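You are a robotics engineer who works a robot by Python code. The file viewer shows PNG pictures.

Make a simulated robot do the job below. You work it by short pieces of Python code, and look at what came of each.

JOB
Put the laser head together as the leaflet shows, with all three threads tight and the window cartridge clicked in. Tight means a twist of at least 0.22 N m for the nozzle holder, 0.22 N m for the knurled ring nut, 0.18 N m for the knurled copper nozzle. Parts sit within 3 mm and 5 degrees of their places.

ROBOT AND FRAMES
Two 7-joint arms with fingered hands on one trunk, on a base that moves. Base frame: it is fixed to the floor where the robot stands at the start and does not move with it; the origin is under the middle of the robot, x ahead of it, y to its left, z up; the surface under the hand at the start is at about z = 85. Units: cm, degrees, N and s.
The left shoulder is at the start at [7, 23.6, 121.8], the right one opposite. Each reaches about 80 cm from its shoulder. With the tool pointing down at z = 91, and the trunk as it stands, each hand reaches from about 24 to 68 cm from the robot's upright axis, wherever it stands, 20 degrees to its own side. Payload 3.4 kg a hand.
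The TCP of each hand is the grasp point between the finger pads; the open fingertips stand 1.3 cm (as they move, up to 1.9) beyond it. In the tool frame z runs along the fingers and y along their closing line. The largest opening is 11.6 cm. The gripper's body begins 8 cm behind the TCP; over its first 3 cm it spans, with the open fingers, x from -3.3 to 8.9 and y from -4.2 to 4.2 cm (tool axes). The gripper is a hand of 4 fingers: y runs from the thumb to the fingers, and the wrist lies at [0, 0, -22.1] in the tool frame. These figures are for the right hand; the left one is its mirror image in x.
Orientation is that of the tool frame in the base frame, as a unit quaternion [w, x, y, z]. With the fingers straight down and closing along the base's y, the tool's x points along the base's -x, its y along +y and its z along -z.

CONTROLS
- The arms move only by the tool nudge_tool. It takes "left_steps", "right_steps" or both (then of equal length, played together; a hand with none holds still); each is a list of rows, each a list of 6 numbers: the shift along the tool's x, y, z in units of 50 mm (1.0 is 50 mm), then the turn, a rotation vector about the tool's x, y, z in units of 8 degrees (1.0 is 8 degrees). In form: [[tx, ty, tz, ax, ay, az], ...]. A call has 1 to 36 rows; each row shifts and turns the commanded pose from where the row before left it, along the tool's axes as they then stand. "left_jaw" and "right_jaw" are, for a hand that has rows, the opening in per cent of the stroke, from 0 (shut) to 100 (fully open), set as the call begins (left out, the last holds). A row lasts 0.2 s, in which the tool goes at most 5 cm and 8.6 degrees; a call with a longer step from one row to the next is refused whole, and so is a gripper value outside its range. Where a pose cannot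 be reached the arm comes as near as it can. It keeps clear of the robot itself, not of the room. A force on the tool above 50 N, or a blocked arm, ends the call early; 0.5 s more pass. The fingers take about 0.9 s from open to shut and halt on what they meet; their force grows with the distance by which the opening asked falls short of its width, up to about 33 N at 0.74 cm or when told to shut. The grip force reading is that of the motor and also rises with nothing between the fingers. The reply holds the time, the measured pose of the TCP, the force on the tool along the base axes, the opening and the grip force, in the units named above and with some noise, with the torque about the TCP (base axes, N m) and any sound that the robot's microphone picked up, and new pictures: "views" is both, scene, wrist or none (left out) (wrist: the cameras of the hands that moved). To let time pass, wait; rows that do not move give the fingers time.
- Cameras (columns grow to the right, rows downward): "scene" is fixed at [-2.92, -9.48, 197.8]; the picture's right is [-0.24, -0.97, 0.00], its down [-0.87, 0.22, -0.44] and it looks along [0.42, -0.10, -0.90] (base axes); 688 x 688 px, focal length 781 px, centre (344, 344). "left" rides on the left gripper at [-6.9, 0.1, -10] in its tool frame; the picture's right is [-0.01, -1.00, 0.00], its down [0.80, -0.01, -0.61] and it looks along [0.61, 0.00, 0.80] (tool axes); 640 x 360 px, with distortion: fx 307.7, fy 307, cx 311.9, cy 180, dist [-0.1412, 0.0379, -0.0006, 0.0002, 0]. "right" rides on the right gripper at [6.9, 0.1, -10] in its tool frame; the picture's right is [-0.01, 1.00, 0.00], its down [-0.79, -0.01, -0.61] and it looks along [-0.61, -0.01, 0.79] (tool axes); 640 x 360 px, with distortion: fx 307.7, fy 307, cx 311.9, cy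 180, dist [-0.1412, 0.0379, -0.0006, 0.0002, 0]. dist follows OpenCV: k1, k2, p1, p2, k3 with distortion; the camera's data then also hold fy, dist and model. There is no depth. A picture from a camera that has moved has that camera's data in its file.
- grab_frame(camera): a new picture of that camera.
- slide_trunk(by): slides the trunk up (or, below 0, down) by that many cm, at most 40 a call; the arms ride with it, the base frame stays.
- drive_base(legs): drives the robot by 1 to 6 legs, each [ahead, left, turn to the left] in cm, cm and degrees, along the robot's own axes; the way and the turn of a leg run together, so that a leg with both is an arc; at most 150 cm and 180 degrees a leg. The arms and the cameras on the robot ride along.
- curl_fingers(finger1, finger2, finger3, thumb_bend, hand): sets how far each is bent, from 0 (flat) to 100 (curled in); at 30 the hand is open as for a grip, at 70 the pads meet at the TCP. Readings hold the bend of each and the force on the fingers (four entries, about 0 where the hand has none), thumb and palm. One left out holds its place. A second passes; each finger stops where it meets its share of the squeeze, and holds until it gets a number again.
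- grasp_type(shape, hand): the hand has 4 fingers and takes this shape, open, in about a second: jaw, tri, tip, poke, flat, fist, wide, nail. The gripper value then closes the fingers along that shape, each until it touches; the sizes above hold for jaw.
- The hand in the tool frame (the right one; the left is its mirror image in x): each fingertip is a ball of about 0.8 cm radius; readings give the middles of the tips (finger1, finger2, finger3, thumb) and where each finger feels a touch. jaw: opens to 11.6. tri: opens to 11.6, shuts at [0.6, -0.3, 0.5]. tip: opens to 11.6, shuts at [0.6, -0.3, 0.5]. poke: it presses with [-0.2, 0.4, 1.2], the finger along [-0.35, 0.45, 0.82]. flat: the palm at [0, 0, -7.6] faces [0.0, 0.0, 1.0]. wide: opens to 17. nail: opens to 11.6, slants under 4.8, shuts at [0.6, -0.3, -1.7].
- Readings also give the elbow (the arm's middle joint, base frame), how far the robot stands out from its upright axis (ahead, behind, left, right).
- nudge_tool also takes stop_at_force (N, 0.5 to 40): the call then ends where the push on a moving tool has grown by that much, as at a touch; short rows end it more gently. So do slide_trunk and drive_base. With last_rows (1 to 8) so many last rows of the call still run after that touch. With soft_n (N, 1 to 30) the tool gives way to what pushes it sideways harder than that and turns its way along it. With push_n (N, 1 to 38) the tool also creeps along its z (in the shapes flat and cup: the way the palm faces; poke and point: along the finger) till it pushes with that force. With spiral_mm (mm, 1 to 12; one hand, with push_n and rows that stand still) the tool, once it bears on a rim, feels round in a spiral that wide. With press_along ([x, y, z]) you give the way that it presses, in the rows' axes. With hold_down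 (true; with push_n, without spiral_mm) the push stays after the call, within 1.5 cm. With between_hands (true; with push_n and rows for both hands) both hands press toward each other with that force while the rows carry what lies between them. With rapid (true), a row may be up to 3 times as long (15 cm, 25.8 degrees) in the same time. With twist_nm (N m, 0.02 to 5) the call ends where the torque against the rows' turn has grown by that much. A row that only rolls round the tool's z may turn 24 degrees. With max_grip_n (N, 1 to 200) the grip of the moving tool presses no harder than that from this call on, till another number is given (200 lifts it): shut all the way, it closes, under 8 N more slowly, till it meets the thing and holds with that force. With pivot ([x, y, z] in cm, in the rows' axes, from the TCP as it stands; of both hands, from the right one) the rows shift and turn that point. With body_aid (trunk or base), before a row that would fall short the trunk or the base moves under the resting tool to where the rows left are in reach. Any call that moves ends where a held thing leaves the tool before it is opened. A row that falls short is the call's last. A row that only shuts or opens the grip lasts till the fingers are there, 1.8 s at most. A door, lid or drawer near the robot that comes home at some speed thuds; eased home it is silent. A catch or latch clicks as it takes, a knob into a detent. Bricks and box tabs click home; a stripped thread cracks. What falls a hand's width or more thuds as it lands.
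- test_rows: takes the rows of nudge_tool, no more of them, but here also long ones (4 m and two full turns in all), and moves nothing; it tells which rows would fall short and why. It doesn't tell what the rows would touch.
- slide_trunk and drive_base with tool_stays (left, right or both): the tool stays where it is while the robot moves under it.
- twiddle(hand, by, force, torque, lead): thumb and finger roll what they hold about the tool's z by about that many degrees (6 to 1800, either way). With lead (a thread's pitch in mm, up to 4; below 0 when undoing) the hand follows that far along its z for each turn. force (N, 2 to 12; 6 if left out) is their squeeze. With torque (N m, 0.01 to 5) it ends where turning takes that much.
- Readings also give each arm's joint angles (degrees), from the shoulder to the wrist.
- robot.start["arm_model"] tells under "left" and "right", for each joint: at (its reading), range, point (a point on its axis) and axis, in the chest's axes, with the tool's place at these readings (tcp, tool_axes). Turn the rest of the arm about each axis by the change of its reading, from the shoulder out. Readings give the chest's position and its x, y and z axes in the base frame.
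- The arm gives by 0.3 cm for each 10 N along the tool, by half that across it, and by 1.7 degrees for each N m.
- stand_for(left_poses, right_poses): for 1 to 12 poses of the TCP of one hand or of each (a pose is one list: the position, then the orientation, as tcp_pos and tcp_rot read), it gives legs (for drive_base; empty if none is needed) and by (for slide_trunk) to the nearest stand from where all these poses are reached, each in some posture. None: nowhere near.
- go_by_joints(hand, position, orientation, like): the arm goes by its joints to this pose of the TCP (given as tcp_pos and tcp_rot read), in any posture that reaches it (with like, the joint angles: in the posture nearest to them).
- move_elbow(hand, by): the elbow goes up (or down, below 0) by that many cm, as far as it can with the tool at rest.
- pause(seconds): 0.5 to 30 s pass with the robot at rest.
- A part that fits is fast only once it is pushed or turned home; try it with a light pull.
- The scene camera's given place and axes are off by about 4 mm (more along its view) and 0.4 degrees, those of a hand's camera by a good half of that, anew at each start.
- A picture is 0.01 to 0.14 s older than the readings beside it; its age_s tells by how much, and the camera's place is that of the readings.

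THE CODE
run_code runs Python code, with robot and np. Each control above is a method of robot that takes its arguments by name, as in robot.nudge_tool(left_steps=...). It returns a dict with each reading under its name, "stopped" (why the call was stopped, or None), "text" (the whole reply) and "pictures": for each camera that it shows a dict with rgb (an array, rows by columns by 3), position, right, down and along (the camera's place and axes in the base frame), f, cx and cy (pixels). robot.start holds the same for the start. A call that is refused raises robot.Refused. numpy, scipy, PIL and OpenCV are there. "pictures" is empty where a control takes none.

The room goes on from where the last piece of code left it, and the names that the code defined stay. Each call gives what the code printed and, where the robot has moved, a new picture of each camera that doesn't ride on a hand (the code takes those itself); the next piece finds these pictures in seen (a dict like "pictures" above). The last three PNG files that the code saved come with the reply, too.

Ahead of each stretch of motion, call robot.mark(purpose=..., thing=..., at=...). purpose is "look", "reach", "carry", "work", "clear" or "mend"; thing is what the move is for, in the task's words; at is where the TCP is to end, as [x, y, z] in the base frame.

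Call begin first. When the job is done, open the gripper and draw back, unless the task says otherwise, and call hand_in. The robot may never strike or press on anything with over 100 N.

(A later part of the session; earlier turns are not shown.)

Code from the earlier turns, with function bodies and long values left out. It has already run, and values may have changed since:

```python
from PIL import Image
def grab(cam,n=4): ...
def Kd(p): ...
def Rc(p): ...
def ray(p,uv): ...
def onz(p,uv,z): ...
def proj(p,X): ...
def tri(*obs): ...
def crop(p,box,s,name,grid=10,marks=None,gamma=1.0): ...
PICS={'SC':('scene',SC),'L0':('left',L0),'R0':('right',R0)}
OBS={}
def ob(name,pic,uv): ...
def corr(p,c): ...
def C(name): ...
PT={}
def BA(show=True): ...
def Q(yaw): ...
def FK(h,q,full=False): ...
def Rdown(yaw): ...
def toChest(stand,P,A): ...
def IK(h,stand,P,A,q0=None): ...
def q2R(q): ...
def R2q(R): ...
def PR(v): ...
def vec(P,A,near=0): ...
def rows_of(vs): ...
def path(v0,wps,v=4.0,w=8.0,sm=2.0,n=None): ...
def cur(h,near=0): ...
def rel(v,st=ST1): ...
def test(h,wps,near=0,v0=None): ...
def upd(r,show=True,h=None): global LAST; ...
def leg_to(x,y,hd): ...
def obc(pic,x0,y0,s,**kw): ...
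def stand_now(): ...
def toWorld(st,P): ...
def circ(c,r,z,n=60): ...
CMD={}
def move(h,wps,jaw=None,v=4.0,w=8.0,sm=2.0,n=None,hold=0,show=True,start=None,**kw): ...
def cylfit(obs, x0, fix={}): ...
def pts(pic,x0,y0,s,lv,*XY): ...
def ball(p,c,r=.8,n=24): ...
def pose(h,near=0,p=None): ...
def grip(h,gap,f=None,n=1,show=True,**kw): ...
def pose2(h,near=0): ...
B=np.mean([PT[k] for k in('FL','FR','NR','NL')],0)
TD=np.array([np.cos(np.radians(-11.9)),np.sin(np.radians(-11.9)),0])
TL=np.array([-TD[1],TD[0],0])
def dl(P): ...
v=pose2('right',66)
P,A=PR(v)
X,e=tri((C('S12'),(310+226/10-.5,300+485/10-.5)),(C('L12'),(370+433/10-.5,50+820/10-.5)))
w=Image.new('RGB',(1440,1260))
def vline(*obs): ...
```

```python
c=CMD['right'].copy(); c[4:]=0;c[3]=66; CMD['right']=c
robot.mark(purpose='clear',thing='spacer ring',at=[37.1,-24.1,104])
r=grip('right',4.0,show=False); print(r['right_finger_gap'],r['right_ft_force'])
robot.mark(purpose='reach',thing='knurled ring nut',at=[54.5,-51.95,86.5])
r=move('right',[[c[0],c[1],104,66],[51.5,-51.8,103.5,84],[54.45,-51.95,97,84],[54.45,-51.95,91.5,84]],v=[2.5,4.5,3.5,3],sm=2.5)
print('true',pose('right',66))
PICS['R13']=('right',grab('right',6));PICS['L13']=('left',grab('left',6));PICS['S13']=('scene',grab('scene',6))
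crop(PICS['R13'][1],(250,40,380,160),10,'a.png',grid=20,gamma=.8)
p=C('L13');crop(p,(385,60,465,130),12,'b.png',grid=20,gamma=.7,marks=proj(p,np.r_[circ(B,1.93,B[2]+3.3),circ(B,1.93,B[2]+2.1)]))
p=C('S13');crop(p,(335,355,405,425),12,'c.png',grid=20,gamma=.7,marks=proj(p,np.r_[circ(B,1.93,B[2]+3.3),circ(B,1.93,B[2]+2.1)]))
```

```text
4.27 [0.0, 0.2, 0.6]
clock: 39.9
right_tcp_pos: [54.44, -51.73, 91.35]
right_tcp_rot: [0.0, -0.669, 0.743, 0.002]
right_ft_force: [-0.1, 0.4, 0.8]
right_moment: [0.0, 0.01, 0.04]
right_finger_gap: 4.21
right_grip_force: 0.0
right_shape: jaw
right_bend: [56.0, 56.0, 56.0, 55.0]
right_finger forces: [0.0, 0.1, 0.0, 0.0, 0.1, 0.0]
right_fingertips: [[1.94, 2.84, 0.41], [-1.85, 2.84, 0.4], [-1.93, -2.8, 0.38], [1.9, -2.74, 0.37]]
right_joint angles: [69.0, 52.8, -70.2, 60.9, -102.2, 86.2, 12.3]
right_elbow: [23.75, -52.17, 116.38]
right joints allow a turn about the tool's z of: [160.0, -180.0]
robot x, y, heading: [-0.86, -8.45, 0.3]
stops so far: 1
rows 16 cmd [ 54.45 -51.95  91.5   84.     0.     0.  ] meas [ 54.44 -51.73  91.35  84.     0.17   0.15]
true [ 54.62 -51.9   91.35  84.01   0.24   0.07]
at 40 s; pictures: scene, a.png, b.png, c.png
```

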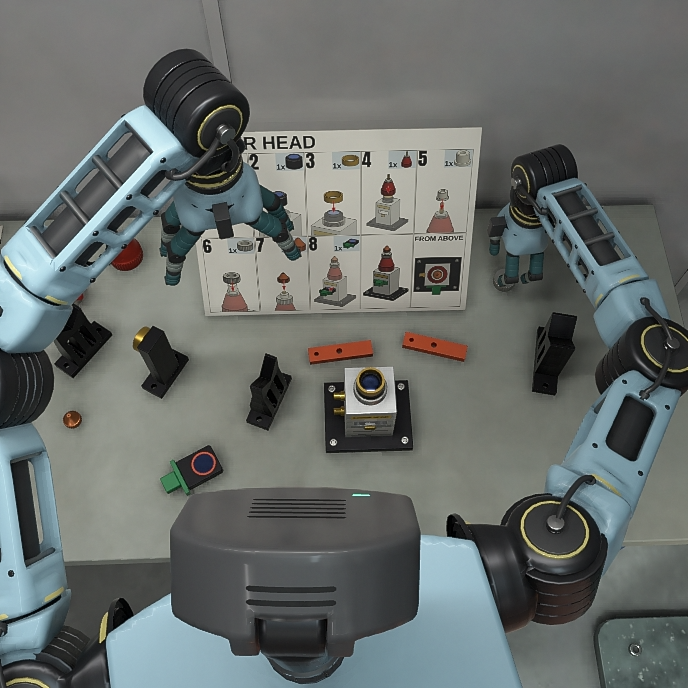

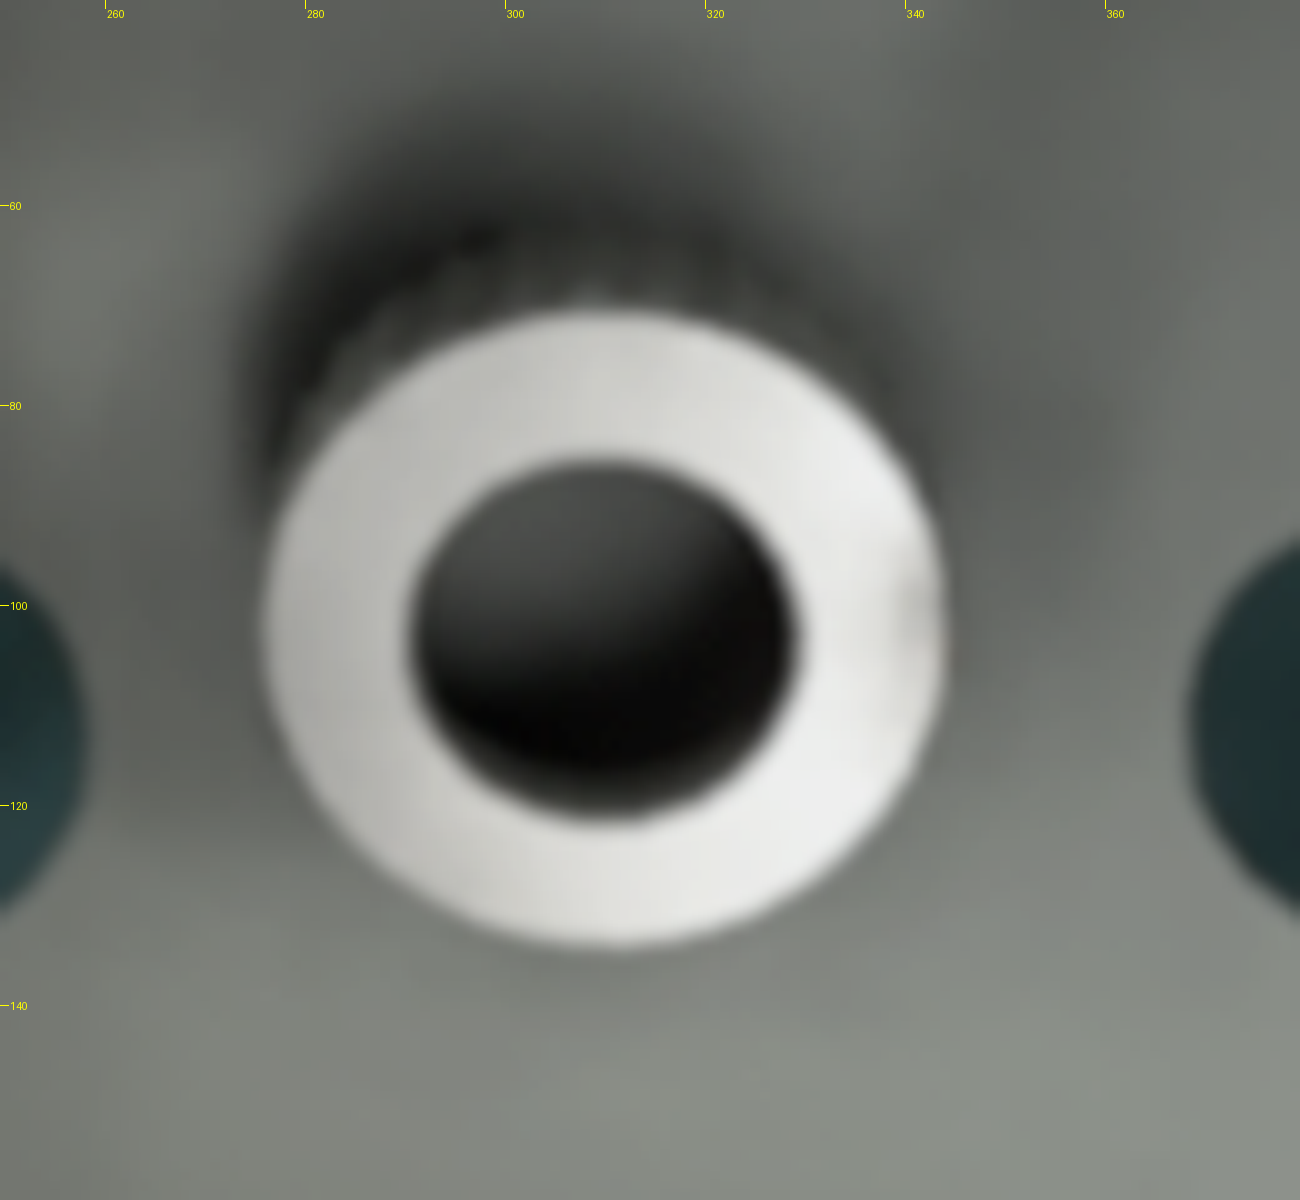

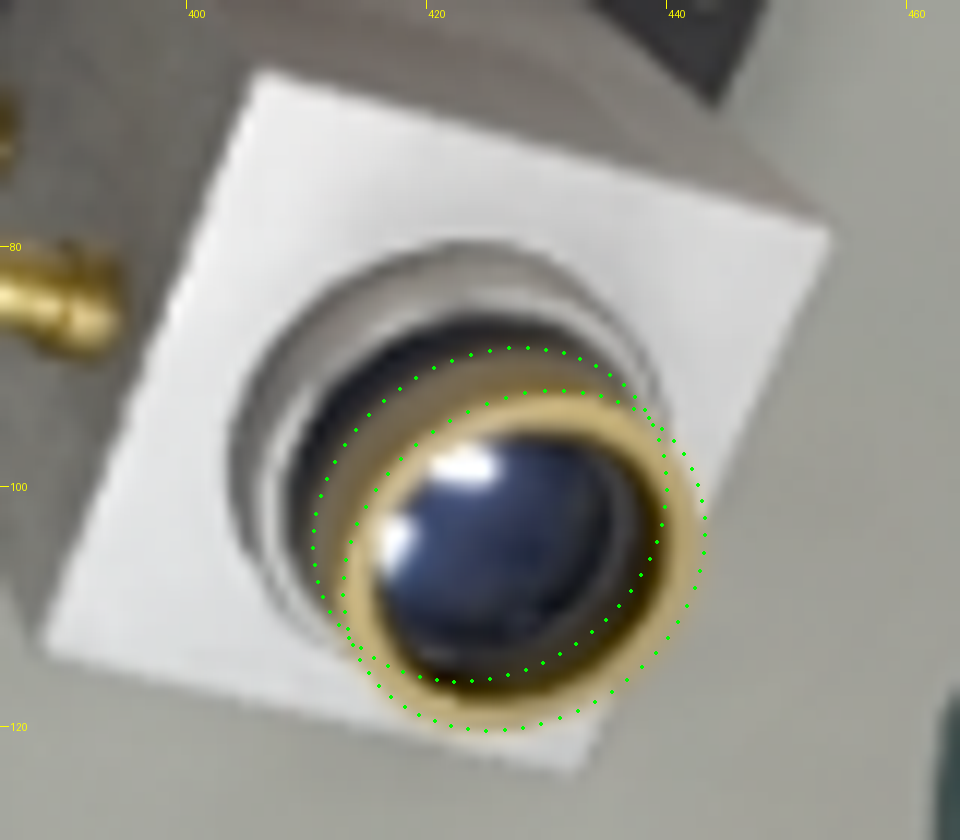

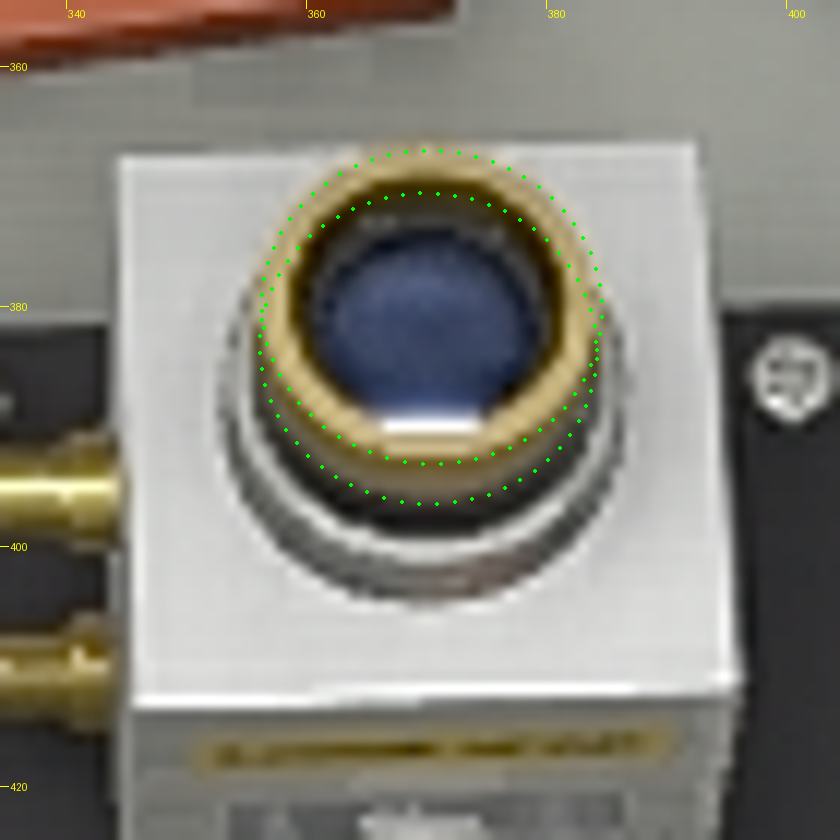

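```python
o=pts('R13',250,40,10,'t',(260,625),(950,625),(603,308),(607,952))+pts('R13',250,40,10,'i',(408,640),(802,640),(603,455),(607,826))
for zt in(86.4,86.6,86.8):
    d=cylfit(o,dict(x=54.5,y=-52,r=1.8,ri=1.),fix=dict(zt=zt,zi=zt))
    print(zt,proj(C('S12'),[d['x'],d['y'],zt]),proj(C('R2'),[d['x'],d['y'],zt]),proj(C('R0'),[d['x'],d['y'],zt]),OBS['nut'])
d=cylfit(o,dict(x=54.5,y=-52,r=1.8,ri=1.),fix=dict(zt=86.6,zi=86.6))
p=C('S12');crop(p,(485,263,522,300),25,'a.png',gamma=.7,marks=proj(p,np.r_[circ([d['x'],d['y']],d['r'],86.6),circ([d['x'],d['y']],d['ri'],86.6),circ([d['x'],d['y']],d['r'],85)]))
```

```text
{'x': (54.71, 0.01), 'y': (-52.09, 0.01), 'r': (1.8, 0.01), 'ri': (1.04, 0.01)} res [-0.1 -0.1 -0.   0.2 -0.2 -0.2  0.3  0. ]
86.4 [[504.77 277.36]] [[328.63 144.83]] [[277.53 139.93]] {'R2': (329.2142857142857, 144.21428571428572), 'R0': (278.25, 139.25)}
{'x': (54.7, 0.01), 'y': (-52.17, 0.01), 'r': (1.78, 0.01), 'ri': (1.02, 0.01)} res [-0.1 -0.1 -0.   0.2 -0.2 -0.2  0.3  0. ]
86.6 [[505.52 276.68]] [[328.15 145.41]] [[276.88 140.5 ]] {'R2': (329.2142857142857, 144.21428571428572), 'R0': (278.25, 139.25)}
{'x': (54.69, 0.01), 'y': (-52.26, 0.01), 'r': (1.76, 0.01), 'ri': (1.01, 0.01)} res [-0.1 -0.1 -0.   0.2 -0.2 -0.2  0.3  0. ]
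86.8 [[506.28 276.  ]] [[327.67 145.98]] [[276.22 141.07]] {'R2': (329.2142857142857, 144.21428571428572), 'R0': (278.25, 139.25)}
{'x': (54.7, 0.01), 'y': (-52.17, 0.01), 'r': (1.78, 0.01), 'ri': (1.02, 0.01)} res [-0.1 -0.1 -0.   0.2 -0.2 -0.2  0.3  0. ]
at 40 s; pictures: a.png
```

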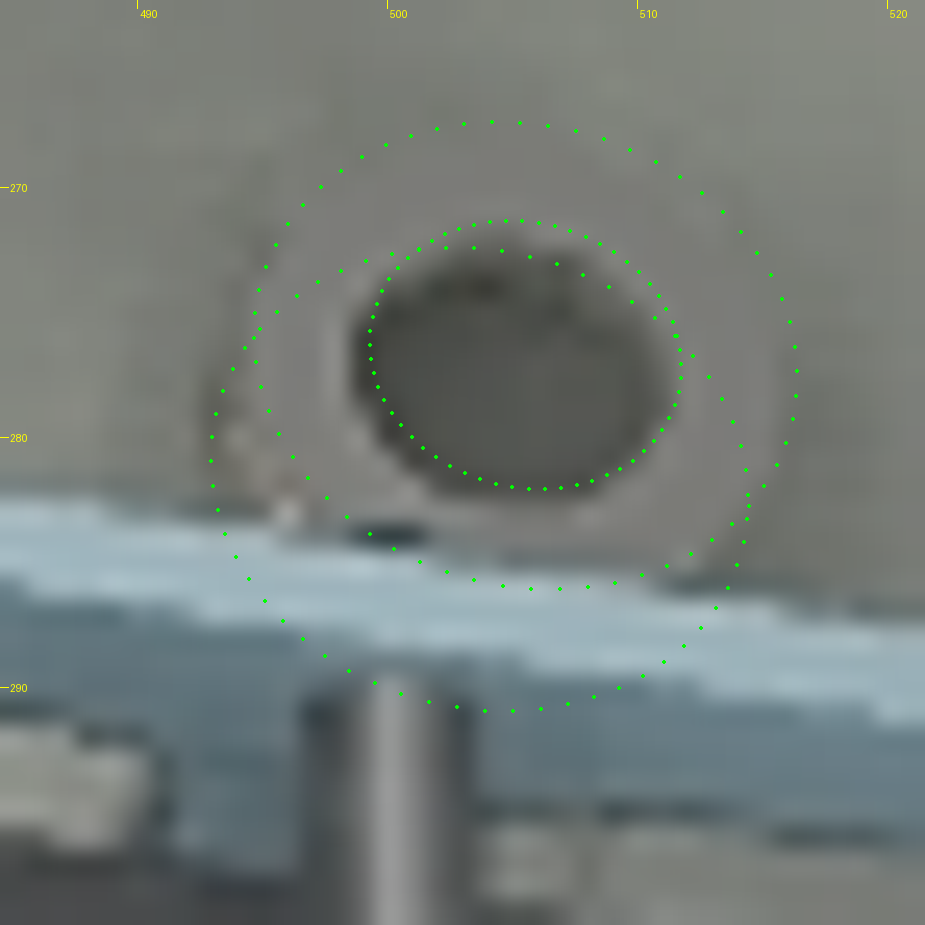

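```python
robot.mark(purpose='reach',thing='knurled ring nut',at=[54.68,-52.05,86.45])
r=move('right',[[54.56,-52.1,86.5,84]],v=0.5,sm=1,jaw=3.6,stop_at_force=3)
print('true',pose('right',66))
PICS['R14']=('right',grab('right',6))
crop(PICS['R14'][1],(200,70,420,230),6,'a.png',grid=20,gamma=.6)
```

```text
clock: 42.9
right_tcp_pos: [54.55, -52.05, 86.51]
right_tcp_rot: [0.0, -0.669, 0.743, 0.001]
right_ft_force: [-0.6, 0.7, 1.4]
right_moment: [-0.01, -0.06, 0.03]
right_finger_gap: 3.53
right_grip_force: 0.1
right_shape: jaw
right_bend: [58.0, 57.0, 58.0, 58.0]
right_finger forces: [0.0, 0.1, 0.0, 0.0, 0.6, 0.0]
right_fingertips: [[1.91, 2.63, 0.38], [-1.97, 2.59, 0.48], [-1.89, -2.65, 0.5], [1.86, -2.6, 0.52]]
right_touch: [-, -, -, [2.05, -2.8, 1.46]]
right_joint angles: [64.9, 49.5, -71.2, 54.8, -102.7, 80.1, 9.7]
right_elbow: [24.3, -51.1, 114.67]
right joints allow a turn about the tool's z of: [160.0, -180.0]
robot x, y, heading: [-0.86, -8.45, 0.3]
stops so far: 1
rows 12 cmd [ 54.56 -52.1   86.5   84.     0.     0.  ] meas [ 54.55 -52.05  86.51  84.     0.09   0.08]
true [ 54.61 -52.01  86.33  84.07   0.14   0.11]
at 43 s; pictures: scene, a.png
```

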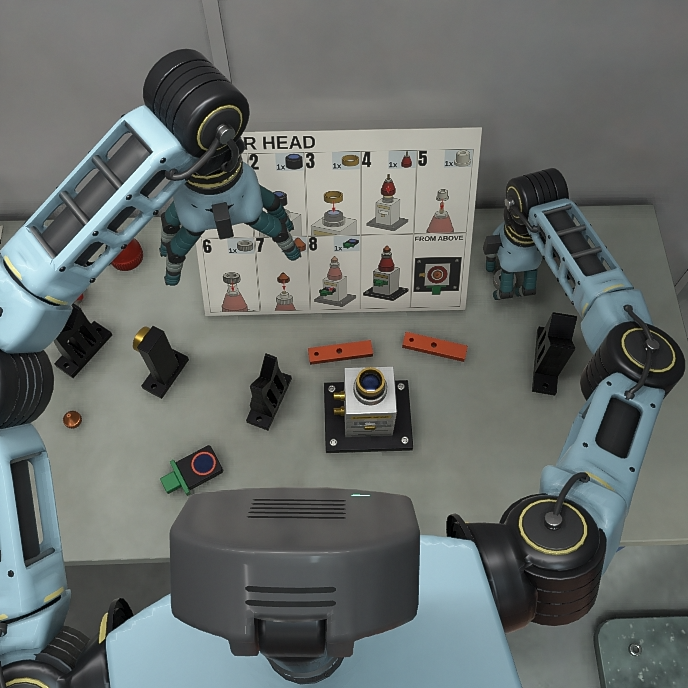

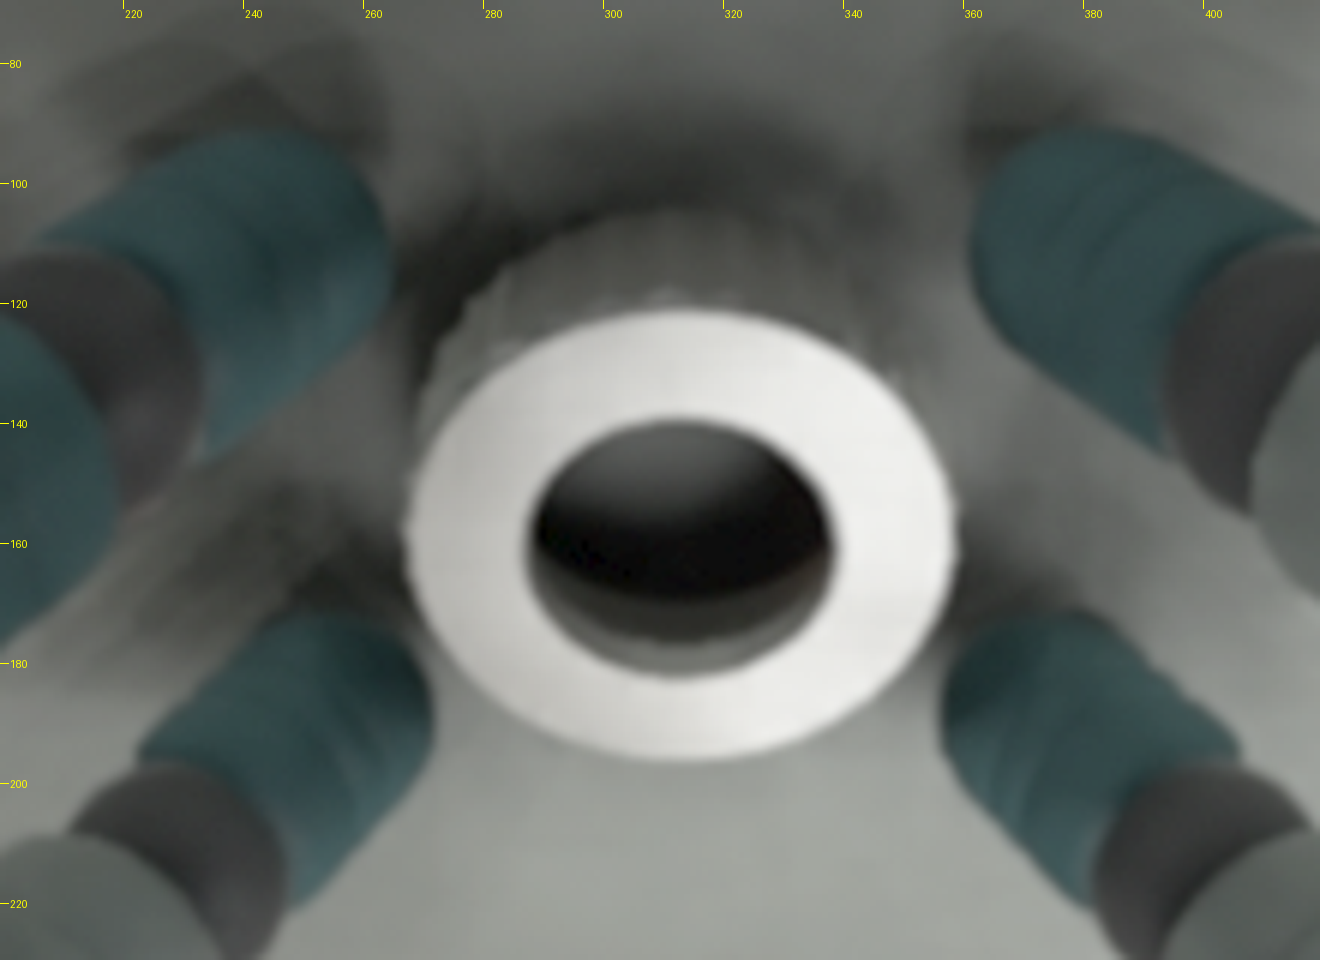

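```python
r=move('right',[[54.56,-52.1,86.55,84]],jaw=0,n=1,hold=5,max_grip_n=8)
PICS['R15']=('right',grab('right',6))
crop(PICS['R15'][1],(200,70,420,230),6,'a.png',grid=20,gamma=.6)
```

```text
clock: 45.7
right_tcp_pos: [54.58, -52.0, 86.47]
right_tcp_rot: [0.0, -0.67, 0.742, 0.001]
right_ft_force: [0.1, -0.1, 0.1]
right_mean force: [0.14, 0.01, 0.06]
right_moment: [0.0, -0.04, -0.02]
right_finger_gap: 1.44
right_grip_force: 8.1
right_shape: jaw
right_bend: [65.0, 65.0, 66.0, 66.0]
right_finger forces: [7.2, 6.6, 7.3, 0.0, 5.8, 0.0]
right_fingertips: [[1.9, 1.61, 0.4], [-1.81, 1.61, 0.39], [-1.95, -1.31, 0.4], [1.91, -1.08, 0.28]]
right_touch: [[1.35, 1.08, 0.42], [-1.36, 1.21, 0.38], [-1.51, -0.85, 0.4], [1.51, -0.84, 0.37]]
right_joint angles: [65.0, 49.5, -71.2, 55.0, -102.7, 80.2, 9.9]
right_elbow: [24.3, -51.1, 114.67]
right joints allow a turn about the tool's z of: [160.0, -180.0]
robot x, y, heading: [-0.86, -8.45, 0.3]
stops so far: 1
rows 6 cmd [ 54.56 -52.1   86.55  84.     0.     0.  ] meas [ 54.58 -52.    86.47  84.16   0.09   0.08]
at 46 s; pictures: scene, a.png
```

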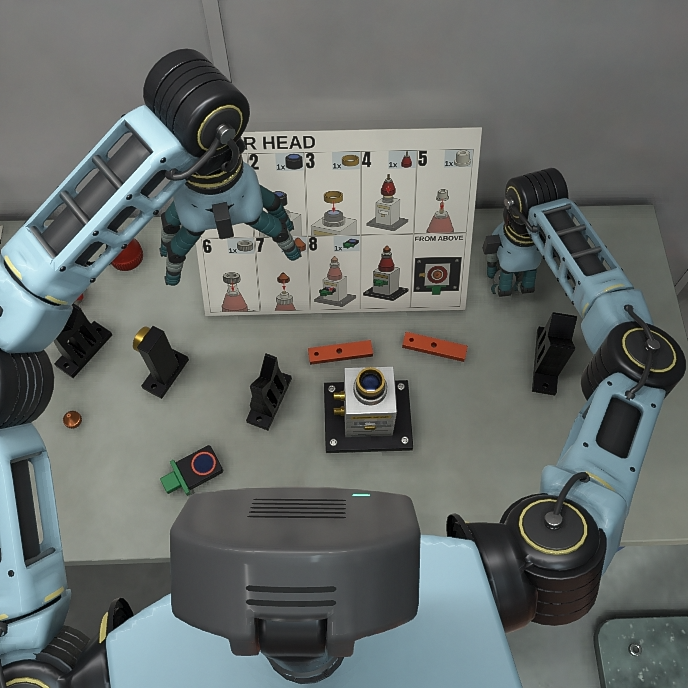

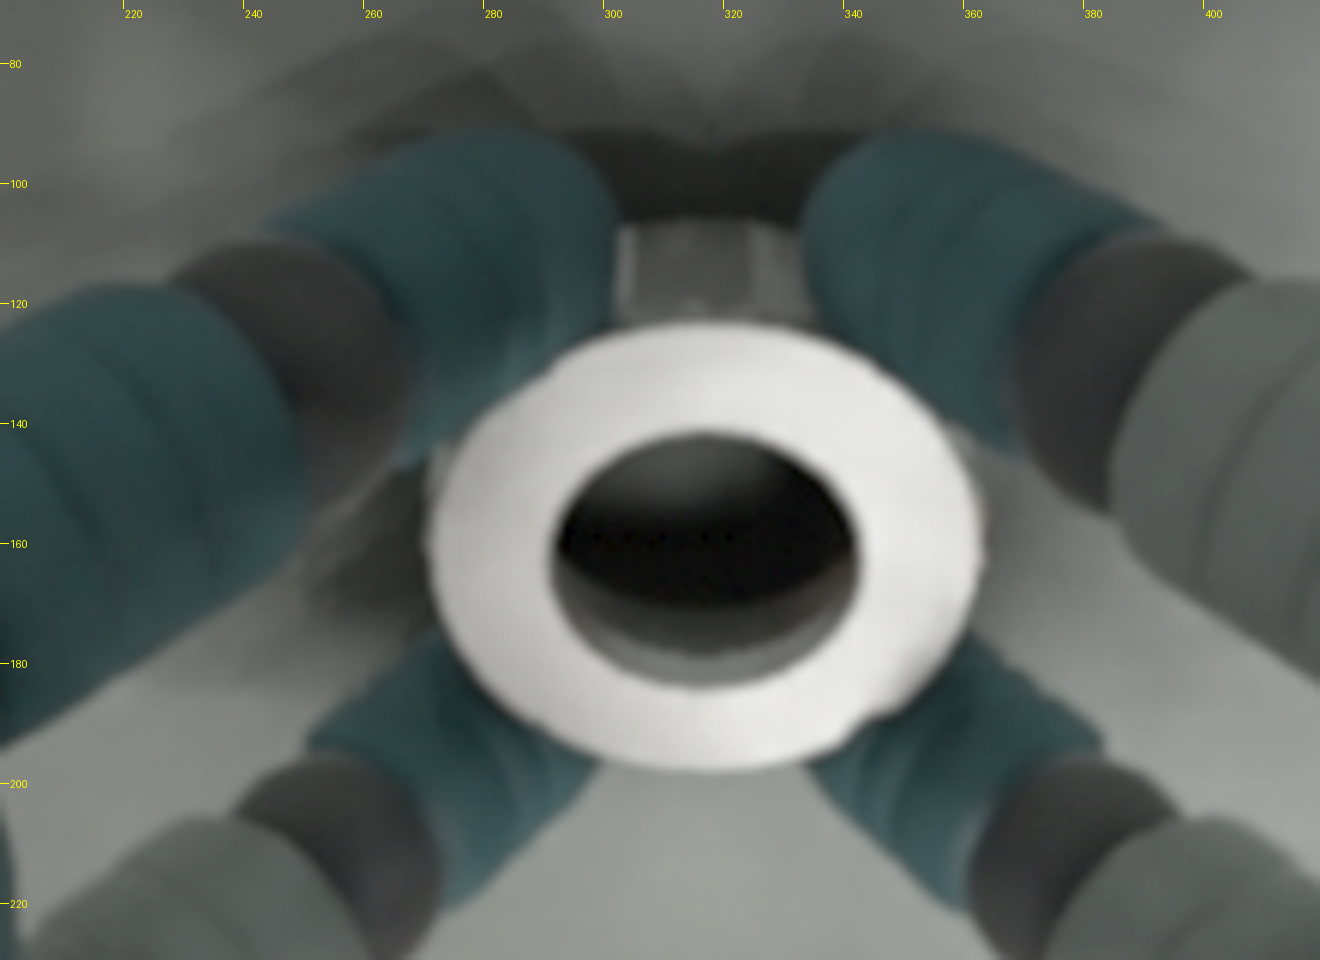

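```python
w=Image.new('RGB',(1800,900))
w.paste(crop(C('R2'),(580,195,640,255),15,None,gamma=.7),(0,0));w.paste(crop(C('S13'),(95,220,155,280),15,None,gamma=.7),(900,0));w.save('a.png')
H0=np.array([74.7,8.3])
for nm,pn,uv in[('stemtop','R0',(582.3,244.2)),('stembase','R0',(575,235)),('silverbase','R0',(572.5,233))]:
    o,v=ray(C(pn),uv);t=(H0-o[:2])@v[:2]/(v[:2]@v[:2]);print(nm,o+t*v)
crop(C('R2'),(500,220,640,350),8,'b.png',gamma=.9)
```

```text
stemtop [74.68  8.32 93.34]
stembase [74.61  8.37 90.86]
silverbase [74.7   8.3  90.19]
at 46 s; pictures: a.png, b.png
```

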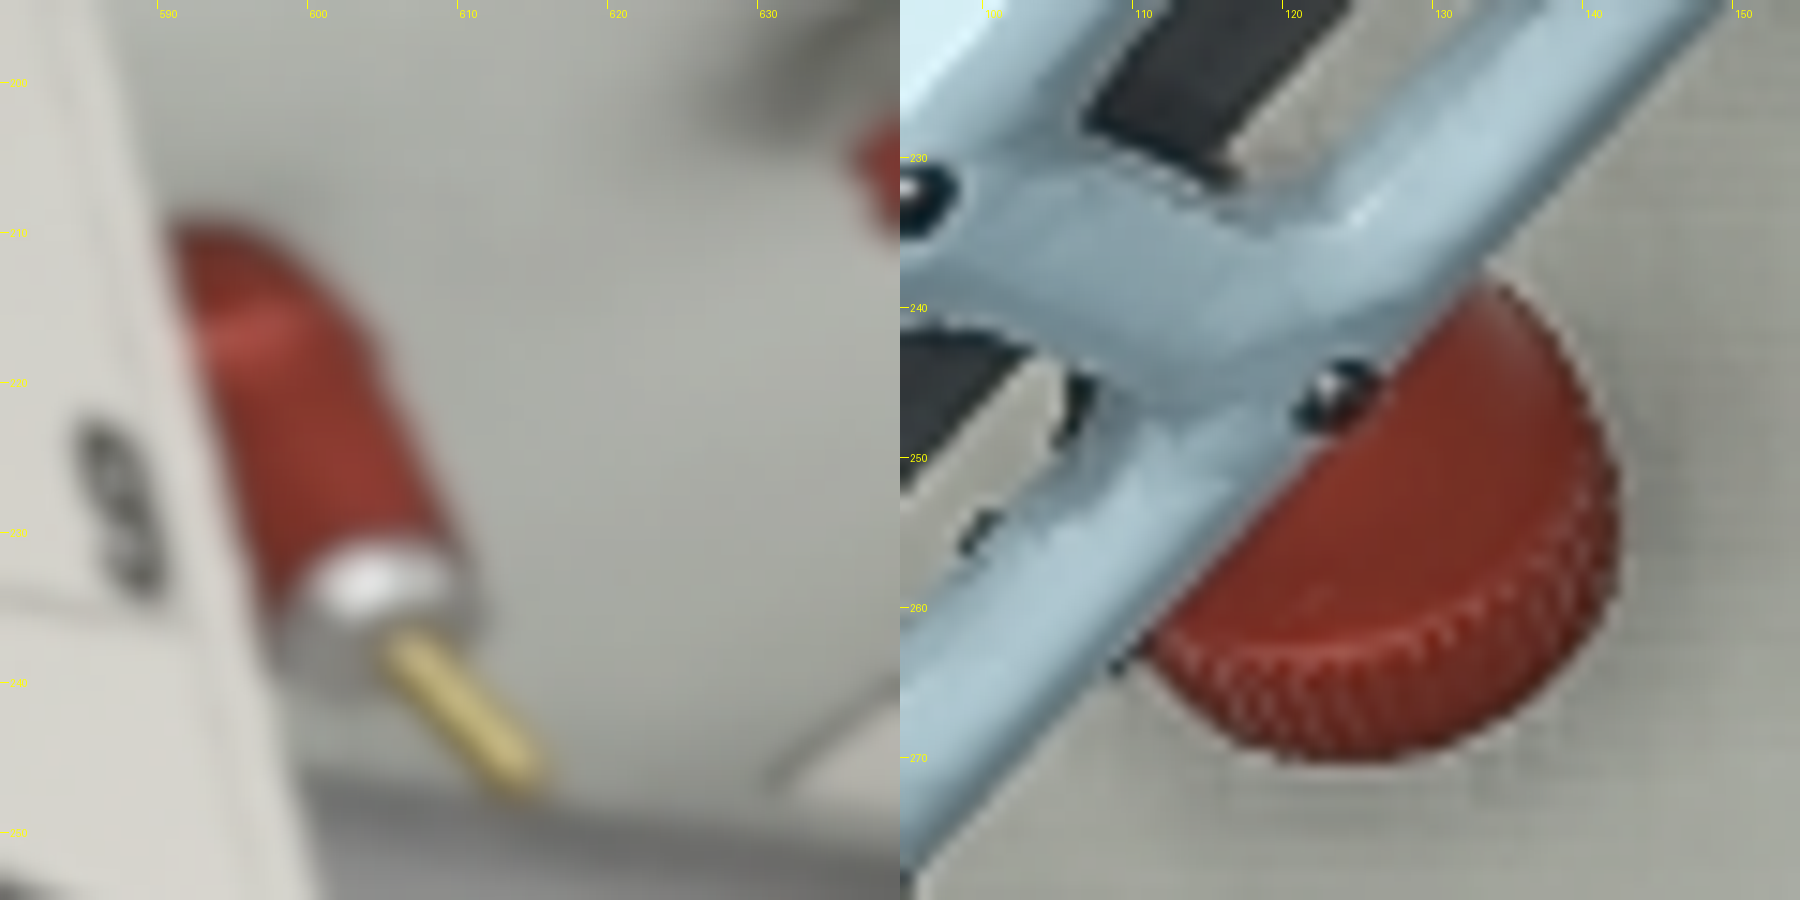

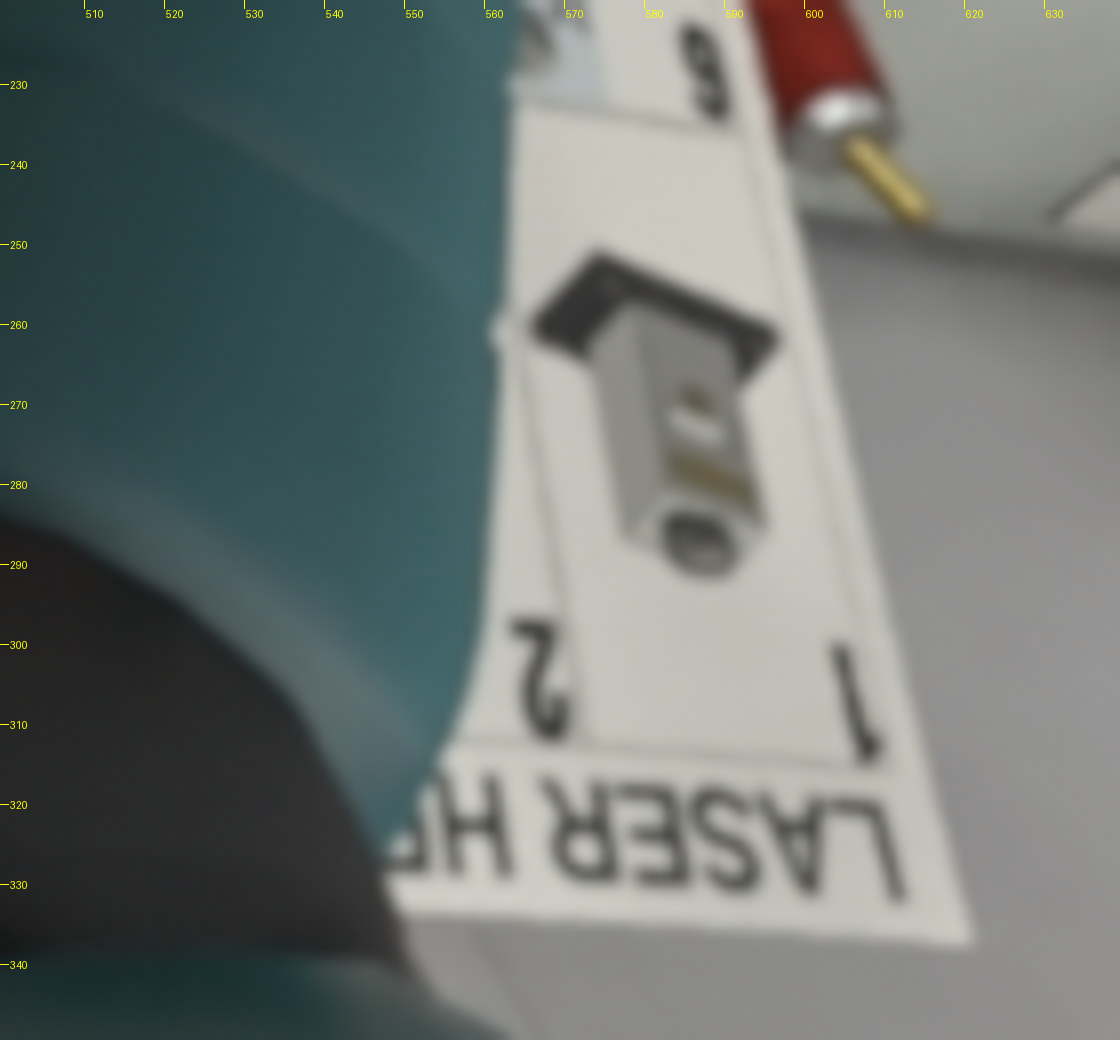

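```python
def move2(L,Rr,jl=None,jr=None,show=True,dry=False,**kw):
    # L,Rr: dict(wps,v,w,sm)
    V={h:path(CMD[h],a['wps'],a.get('v',4),a.get('w',8),a.get('sm',2.5)) for h,a in(('left',L),('right',Rr))}
    N=max(len(v) for v in V.values())-1
    V={h:path(CMD[h],a['wps'],a.get('v',4),a.get('w',8),a.get('sm',2.5),n=N) if a.get('stretch',True) else V[h] for h,a in(('left',L),('right',Rr))}
    a={}
    for h in V: rw=rows_of(V[h]); a[h+'_steps']=rw+[[0.]*6]*(N-len(rw))
    if dry: print(N,robot.test_rows(**a)['text']); return
    if jl is not None: a['left_jaw']=jl/11.6*100
    if jr is not None: a['right_jaw']=jr/11.6*100
    r=upd(robot.nudge_tool(**a,**kw),show)
    for h in V:
        CMD[h]=V[h][-1].copy() if r['stopped'] is None else cur(h,V[h][-1][3]); print(h,'rows',N,'cmd',CMD[h],'meas',cur(h,V[h][-1][3]))
    return r
CMD['left']=pose2('left',0);print(CMD['left'])
Lm=dict(wps=[[43,21.5,116,192]])
Rm=dict(wps=[[54.3,-52,93,84],[52,-51.5,101,88],[44,-49.5,106,120],[39,-47,108,270]],v=[2.5,3.5,4,4],w=8.3)
move2(Lm,Rm,dry=True)
print(dl(onz(C('R2'),(630.5,246.5),85)))
```

```text
[ 45.51  -9.42 124.83   0.02   0.09   0.11]
30 every row is in reach
left fingertips at the last pose, as now bent (base frame): [[42.3, 14.8, 115.4], [46.0, 15.6, 115.4], [43.3, 28.5, 115.4], [39.5, 27.7, 115.4]]
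right fingertips at the last pose, as now bent (base frame): [[40.4, -45.1, 107.5], [40.5, -48.9, 107.5], [37.6, -48.9, 107.5], [37.8, -45.1, 107.6]]
[77.87 44.61 85.  ]
at 46 s; pictures: scene
```

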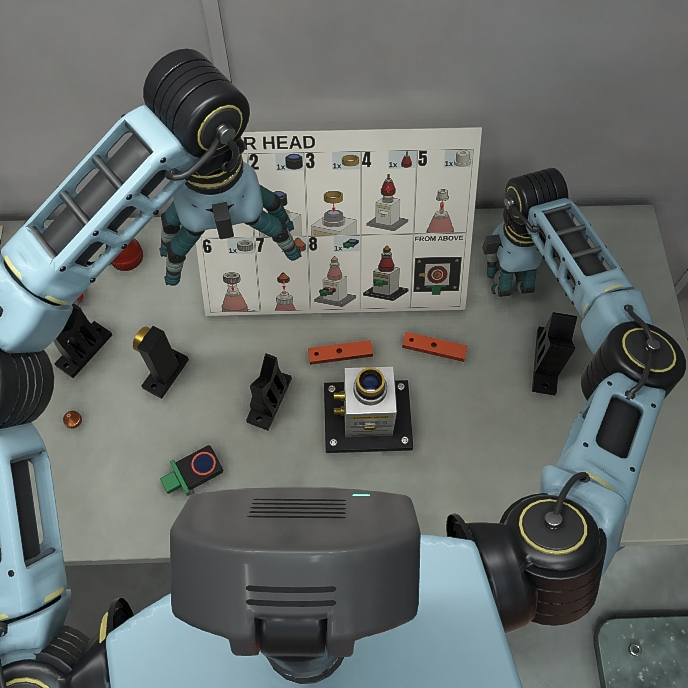

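```python
robot.mark(purpose='carry',thing='knurled ring nut',at=[39,-47,108])
r=move2(Lm,Rm)
PICS['R16']=('right',grab('right',6));PICS['L16']=('left',grab('left',6));PICS['S16']=('scene',grab('scene',6))
crop(PICS['R16'][1],(0,0,640,360),2,'a.png',grid=40,gamma=.8)
crop(PICS['L16'][1],(0,0,640,360),2,'b.png',grid=40,gamma=.8)
```

```text
clock: 52.8
left_tcp_pos: [42.76, 21.58, 115.98]
left_tcp_rot: [0.002, 0.994, 0.106, 0.001]
left_ft_force: [0.2, 0.2, -0.4]
left_moment: [-0.02, 0.01, 0.02]
left_finger_gap: 11.58
left_grip_force: 0.0
left_shape: jaw
left_bend: [30.0, 30.0, 30.0, 30.0]
left_finger forces: [0.0, 0.0, 0.0, 0.0, 0.0, 0.1]
left_fingertips: [[-1.9, 6.61, 0.48], [1.89, 6.57, 0.43], [1.92, -6.63, 0.48], [-1.91, -6.56, 0.57]]
left_joint angles: [137.9, 61.2, -119.9, 103.1, -66.1, 97.9, 139.8]
left_elbow: [17.28, 37.93, 132.54]
right_tcp_pos: [39.02, -47.02, 107.89]
right_tcp_rot: [-0.002, 0.708, 0.706, -0.001]
right_ft_force: [-1.0, 0.2, -0.5]
right_moment: [-0.02, 0.01, 0.01]
right_finger_gap: 1.36
right_grip_force: 7.9
right_shape: jaw
right_bend: [66.0, 65.0, 67.0, 66.0]
right_finger forces: [7.3, 6.9, 8.5, 0.0, 6.6, 0.0]
right_fingertips: [[1.9, 1.61, 0.4], [-1.81, 1.61, 0.39], [-1.95, -1.31, 0.4], [1.81, -1.2, 0.42]]
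right_touch: [[1.52, 1.17, 0.39], [-1.44, 1.14, 0.41], [-1.57, -0.93, 0.38], [1.39, -0.86, 0.36]]
right_joint angles: [72.5, 82.9, -57.1, 112.7, -85.8, 105.2, -150.1]
right_elbow: [12.25, -58.87, 122.18]
left joints allow a turn about the tool's z of: [310.0, -30.0]
right joints allow a turn about the tool's z of: [320.0, -20.0]
trunk travel left (down, up): [-72.8, 21.2]
robot x, y, heading: [-0.86, -8.45, 0.3]
stands out: [48.9, 26.3, 53.6, 57.0]
chest position: [-0.94, -8.56, 122.3]
chest axes: [[1.0, 0.0009, -0.0022], [-0.0009, 1.0, 0.0003], [0.0022, -0.0003, 1.0]]
stops so far: 1
left rows 30 cmd [ 43.   21.5 116.  192.    0.    0. ] meas [ 42.76  21.58 115.98 192.17  -0.22  -0.14]
right rows 30 cmd [ 39. -47. 108. 270.   0.   0.] meas [ 39.02 -47.02 107.89 269.84   0.08   0.24]
at 53 s; pictures: scene, a.png, b.png
```

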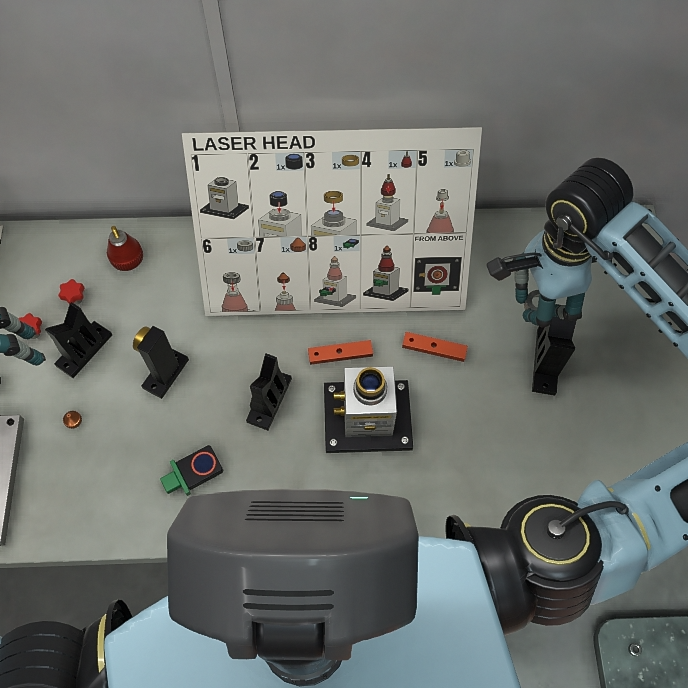

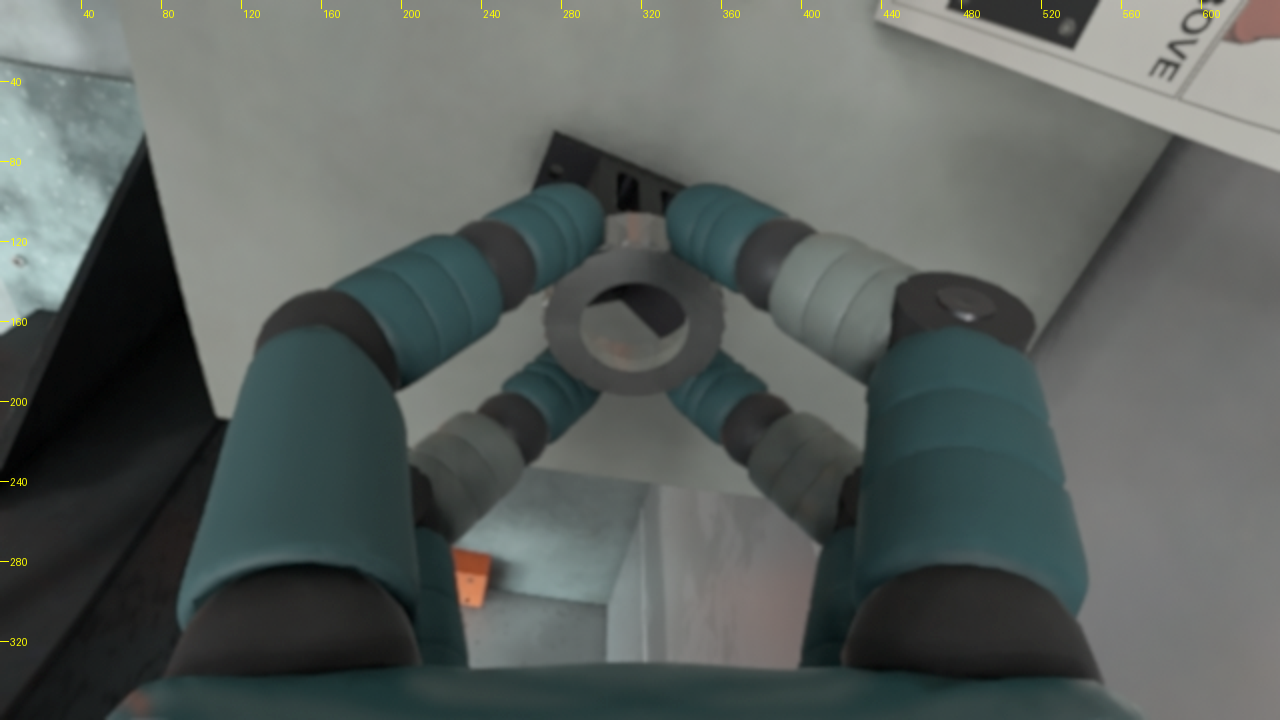

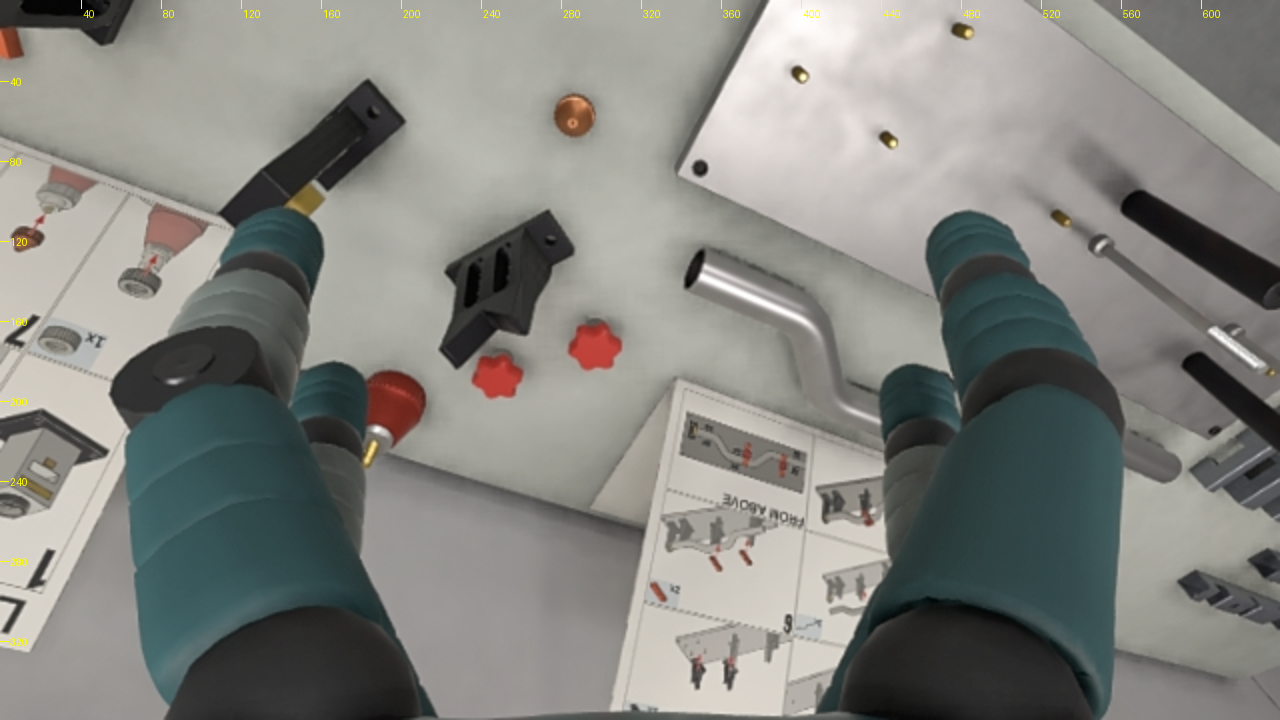

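```python
w=Image.new('RGB',(1800,1050))
w.paste(crop(C('L16'),(165,175,225,245),15,None,gamma=.8),(0,0));w.paste(crop(C('S16'),(95,210,155,280),15,None,gamma=.8),(900,0));w.save('a.png')
w=Image.new('RGB',(1800,900))
w.paste(crop(C('L16'),(272,43,302,73),30,None,gamma=.8),(0,0));w.paste(crop(C('S16'),(57,404,87,434),30,None,gamma=.8),(900,0));w.save('b.png')
crop(C('S16'),(175,120,495,325),6,'leaf.png',grid=0)
```

```text
at 53 s; pictures: a.png, b.png, leaf.png
```

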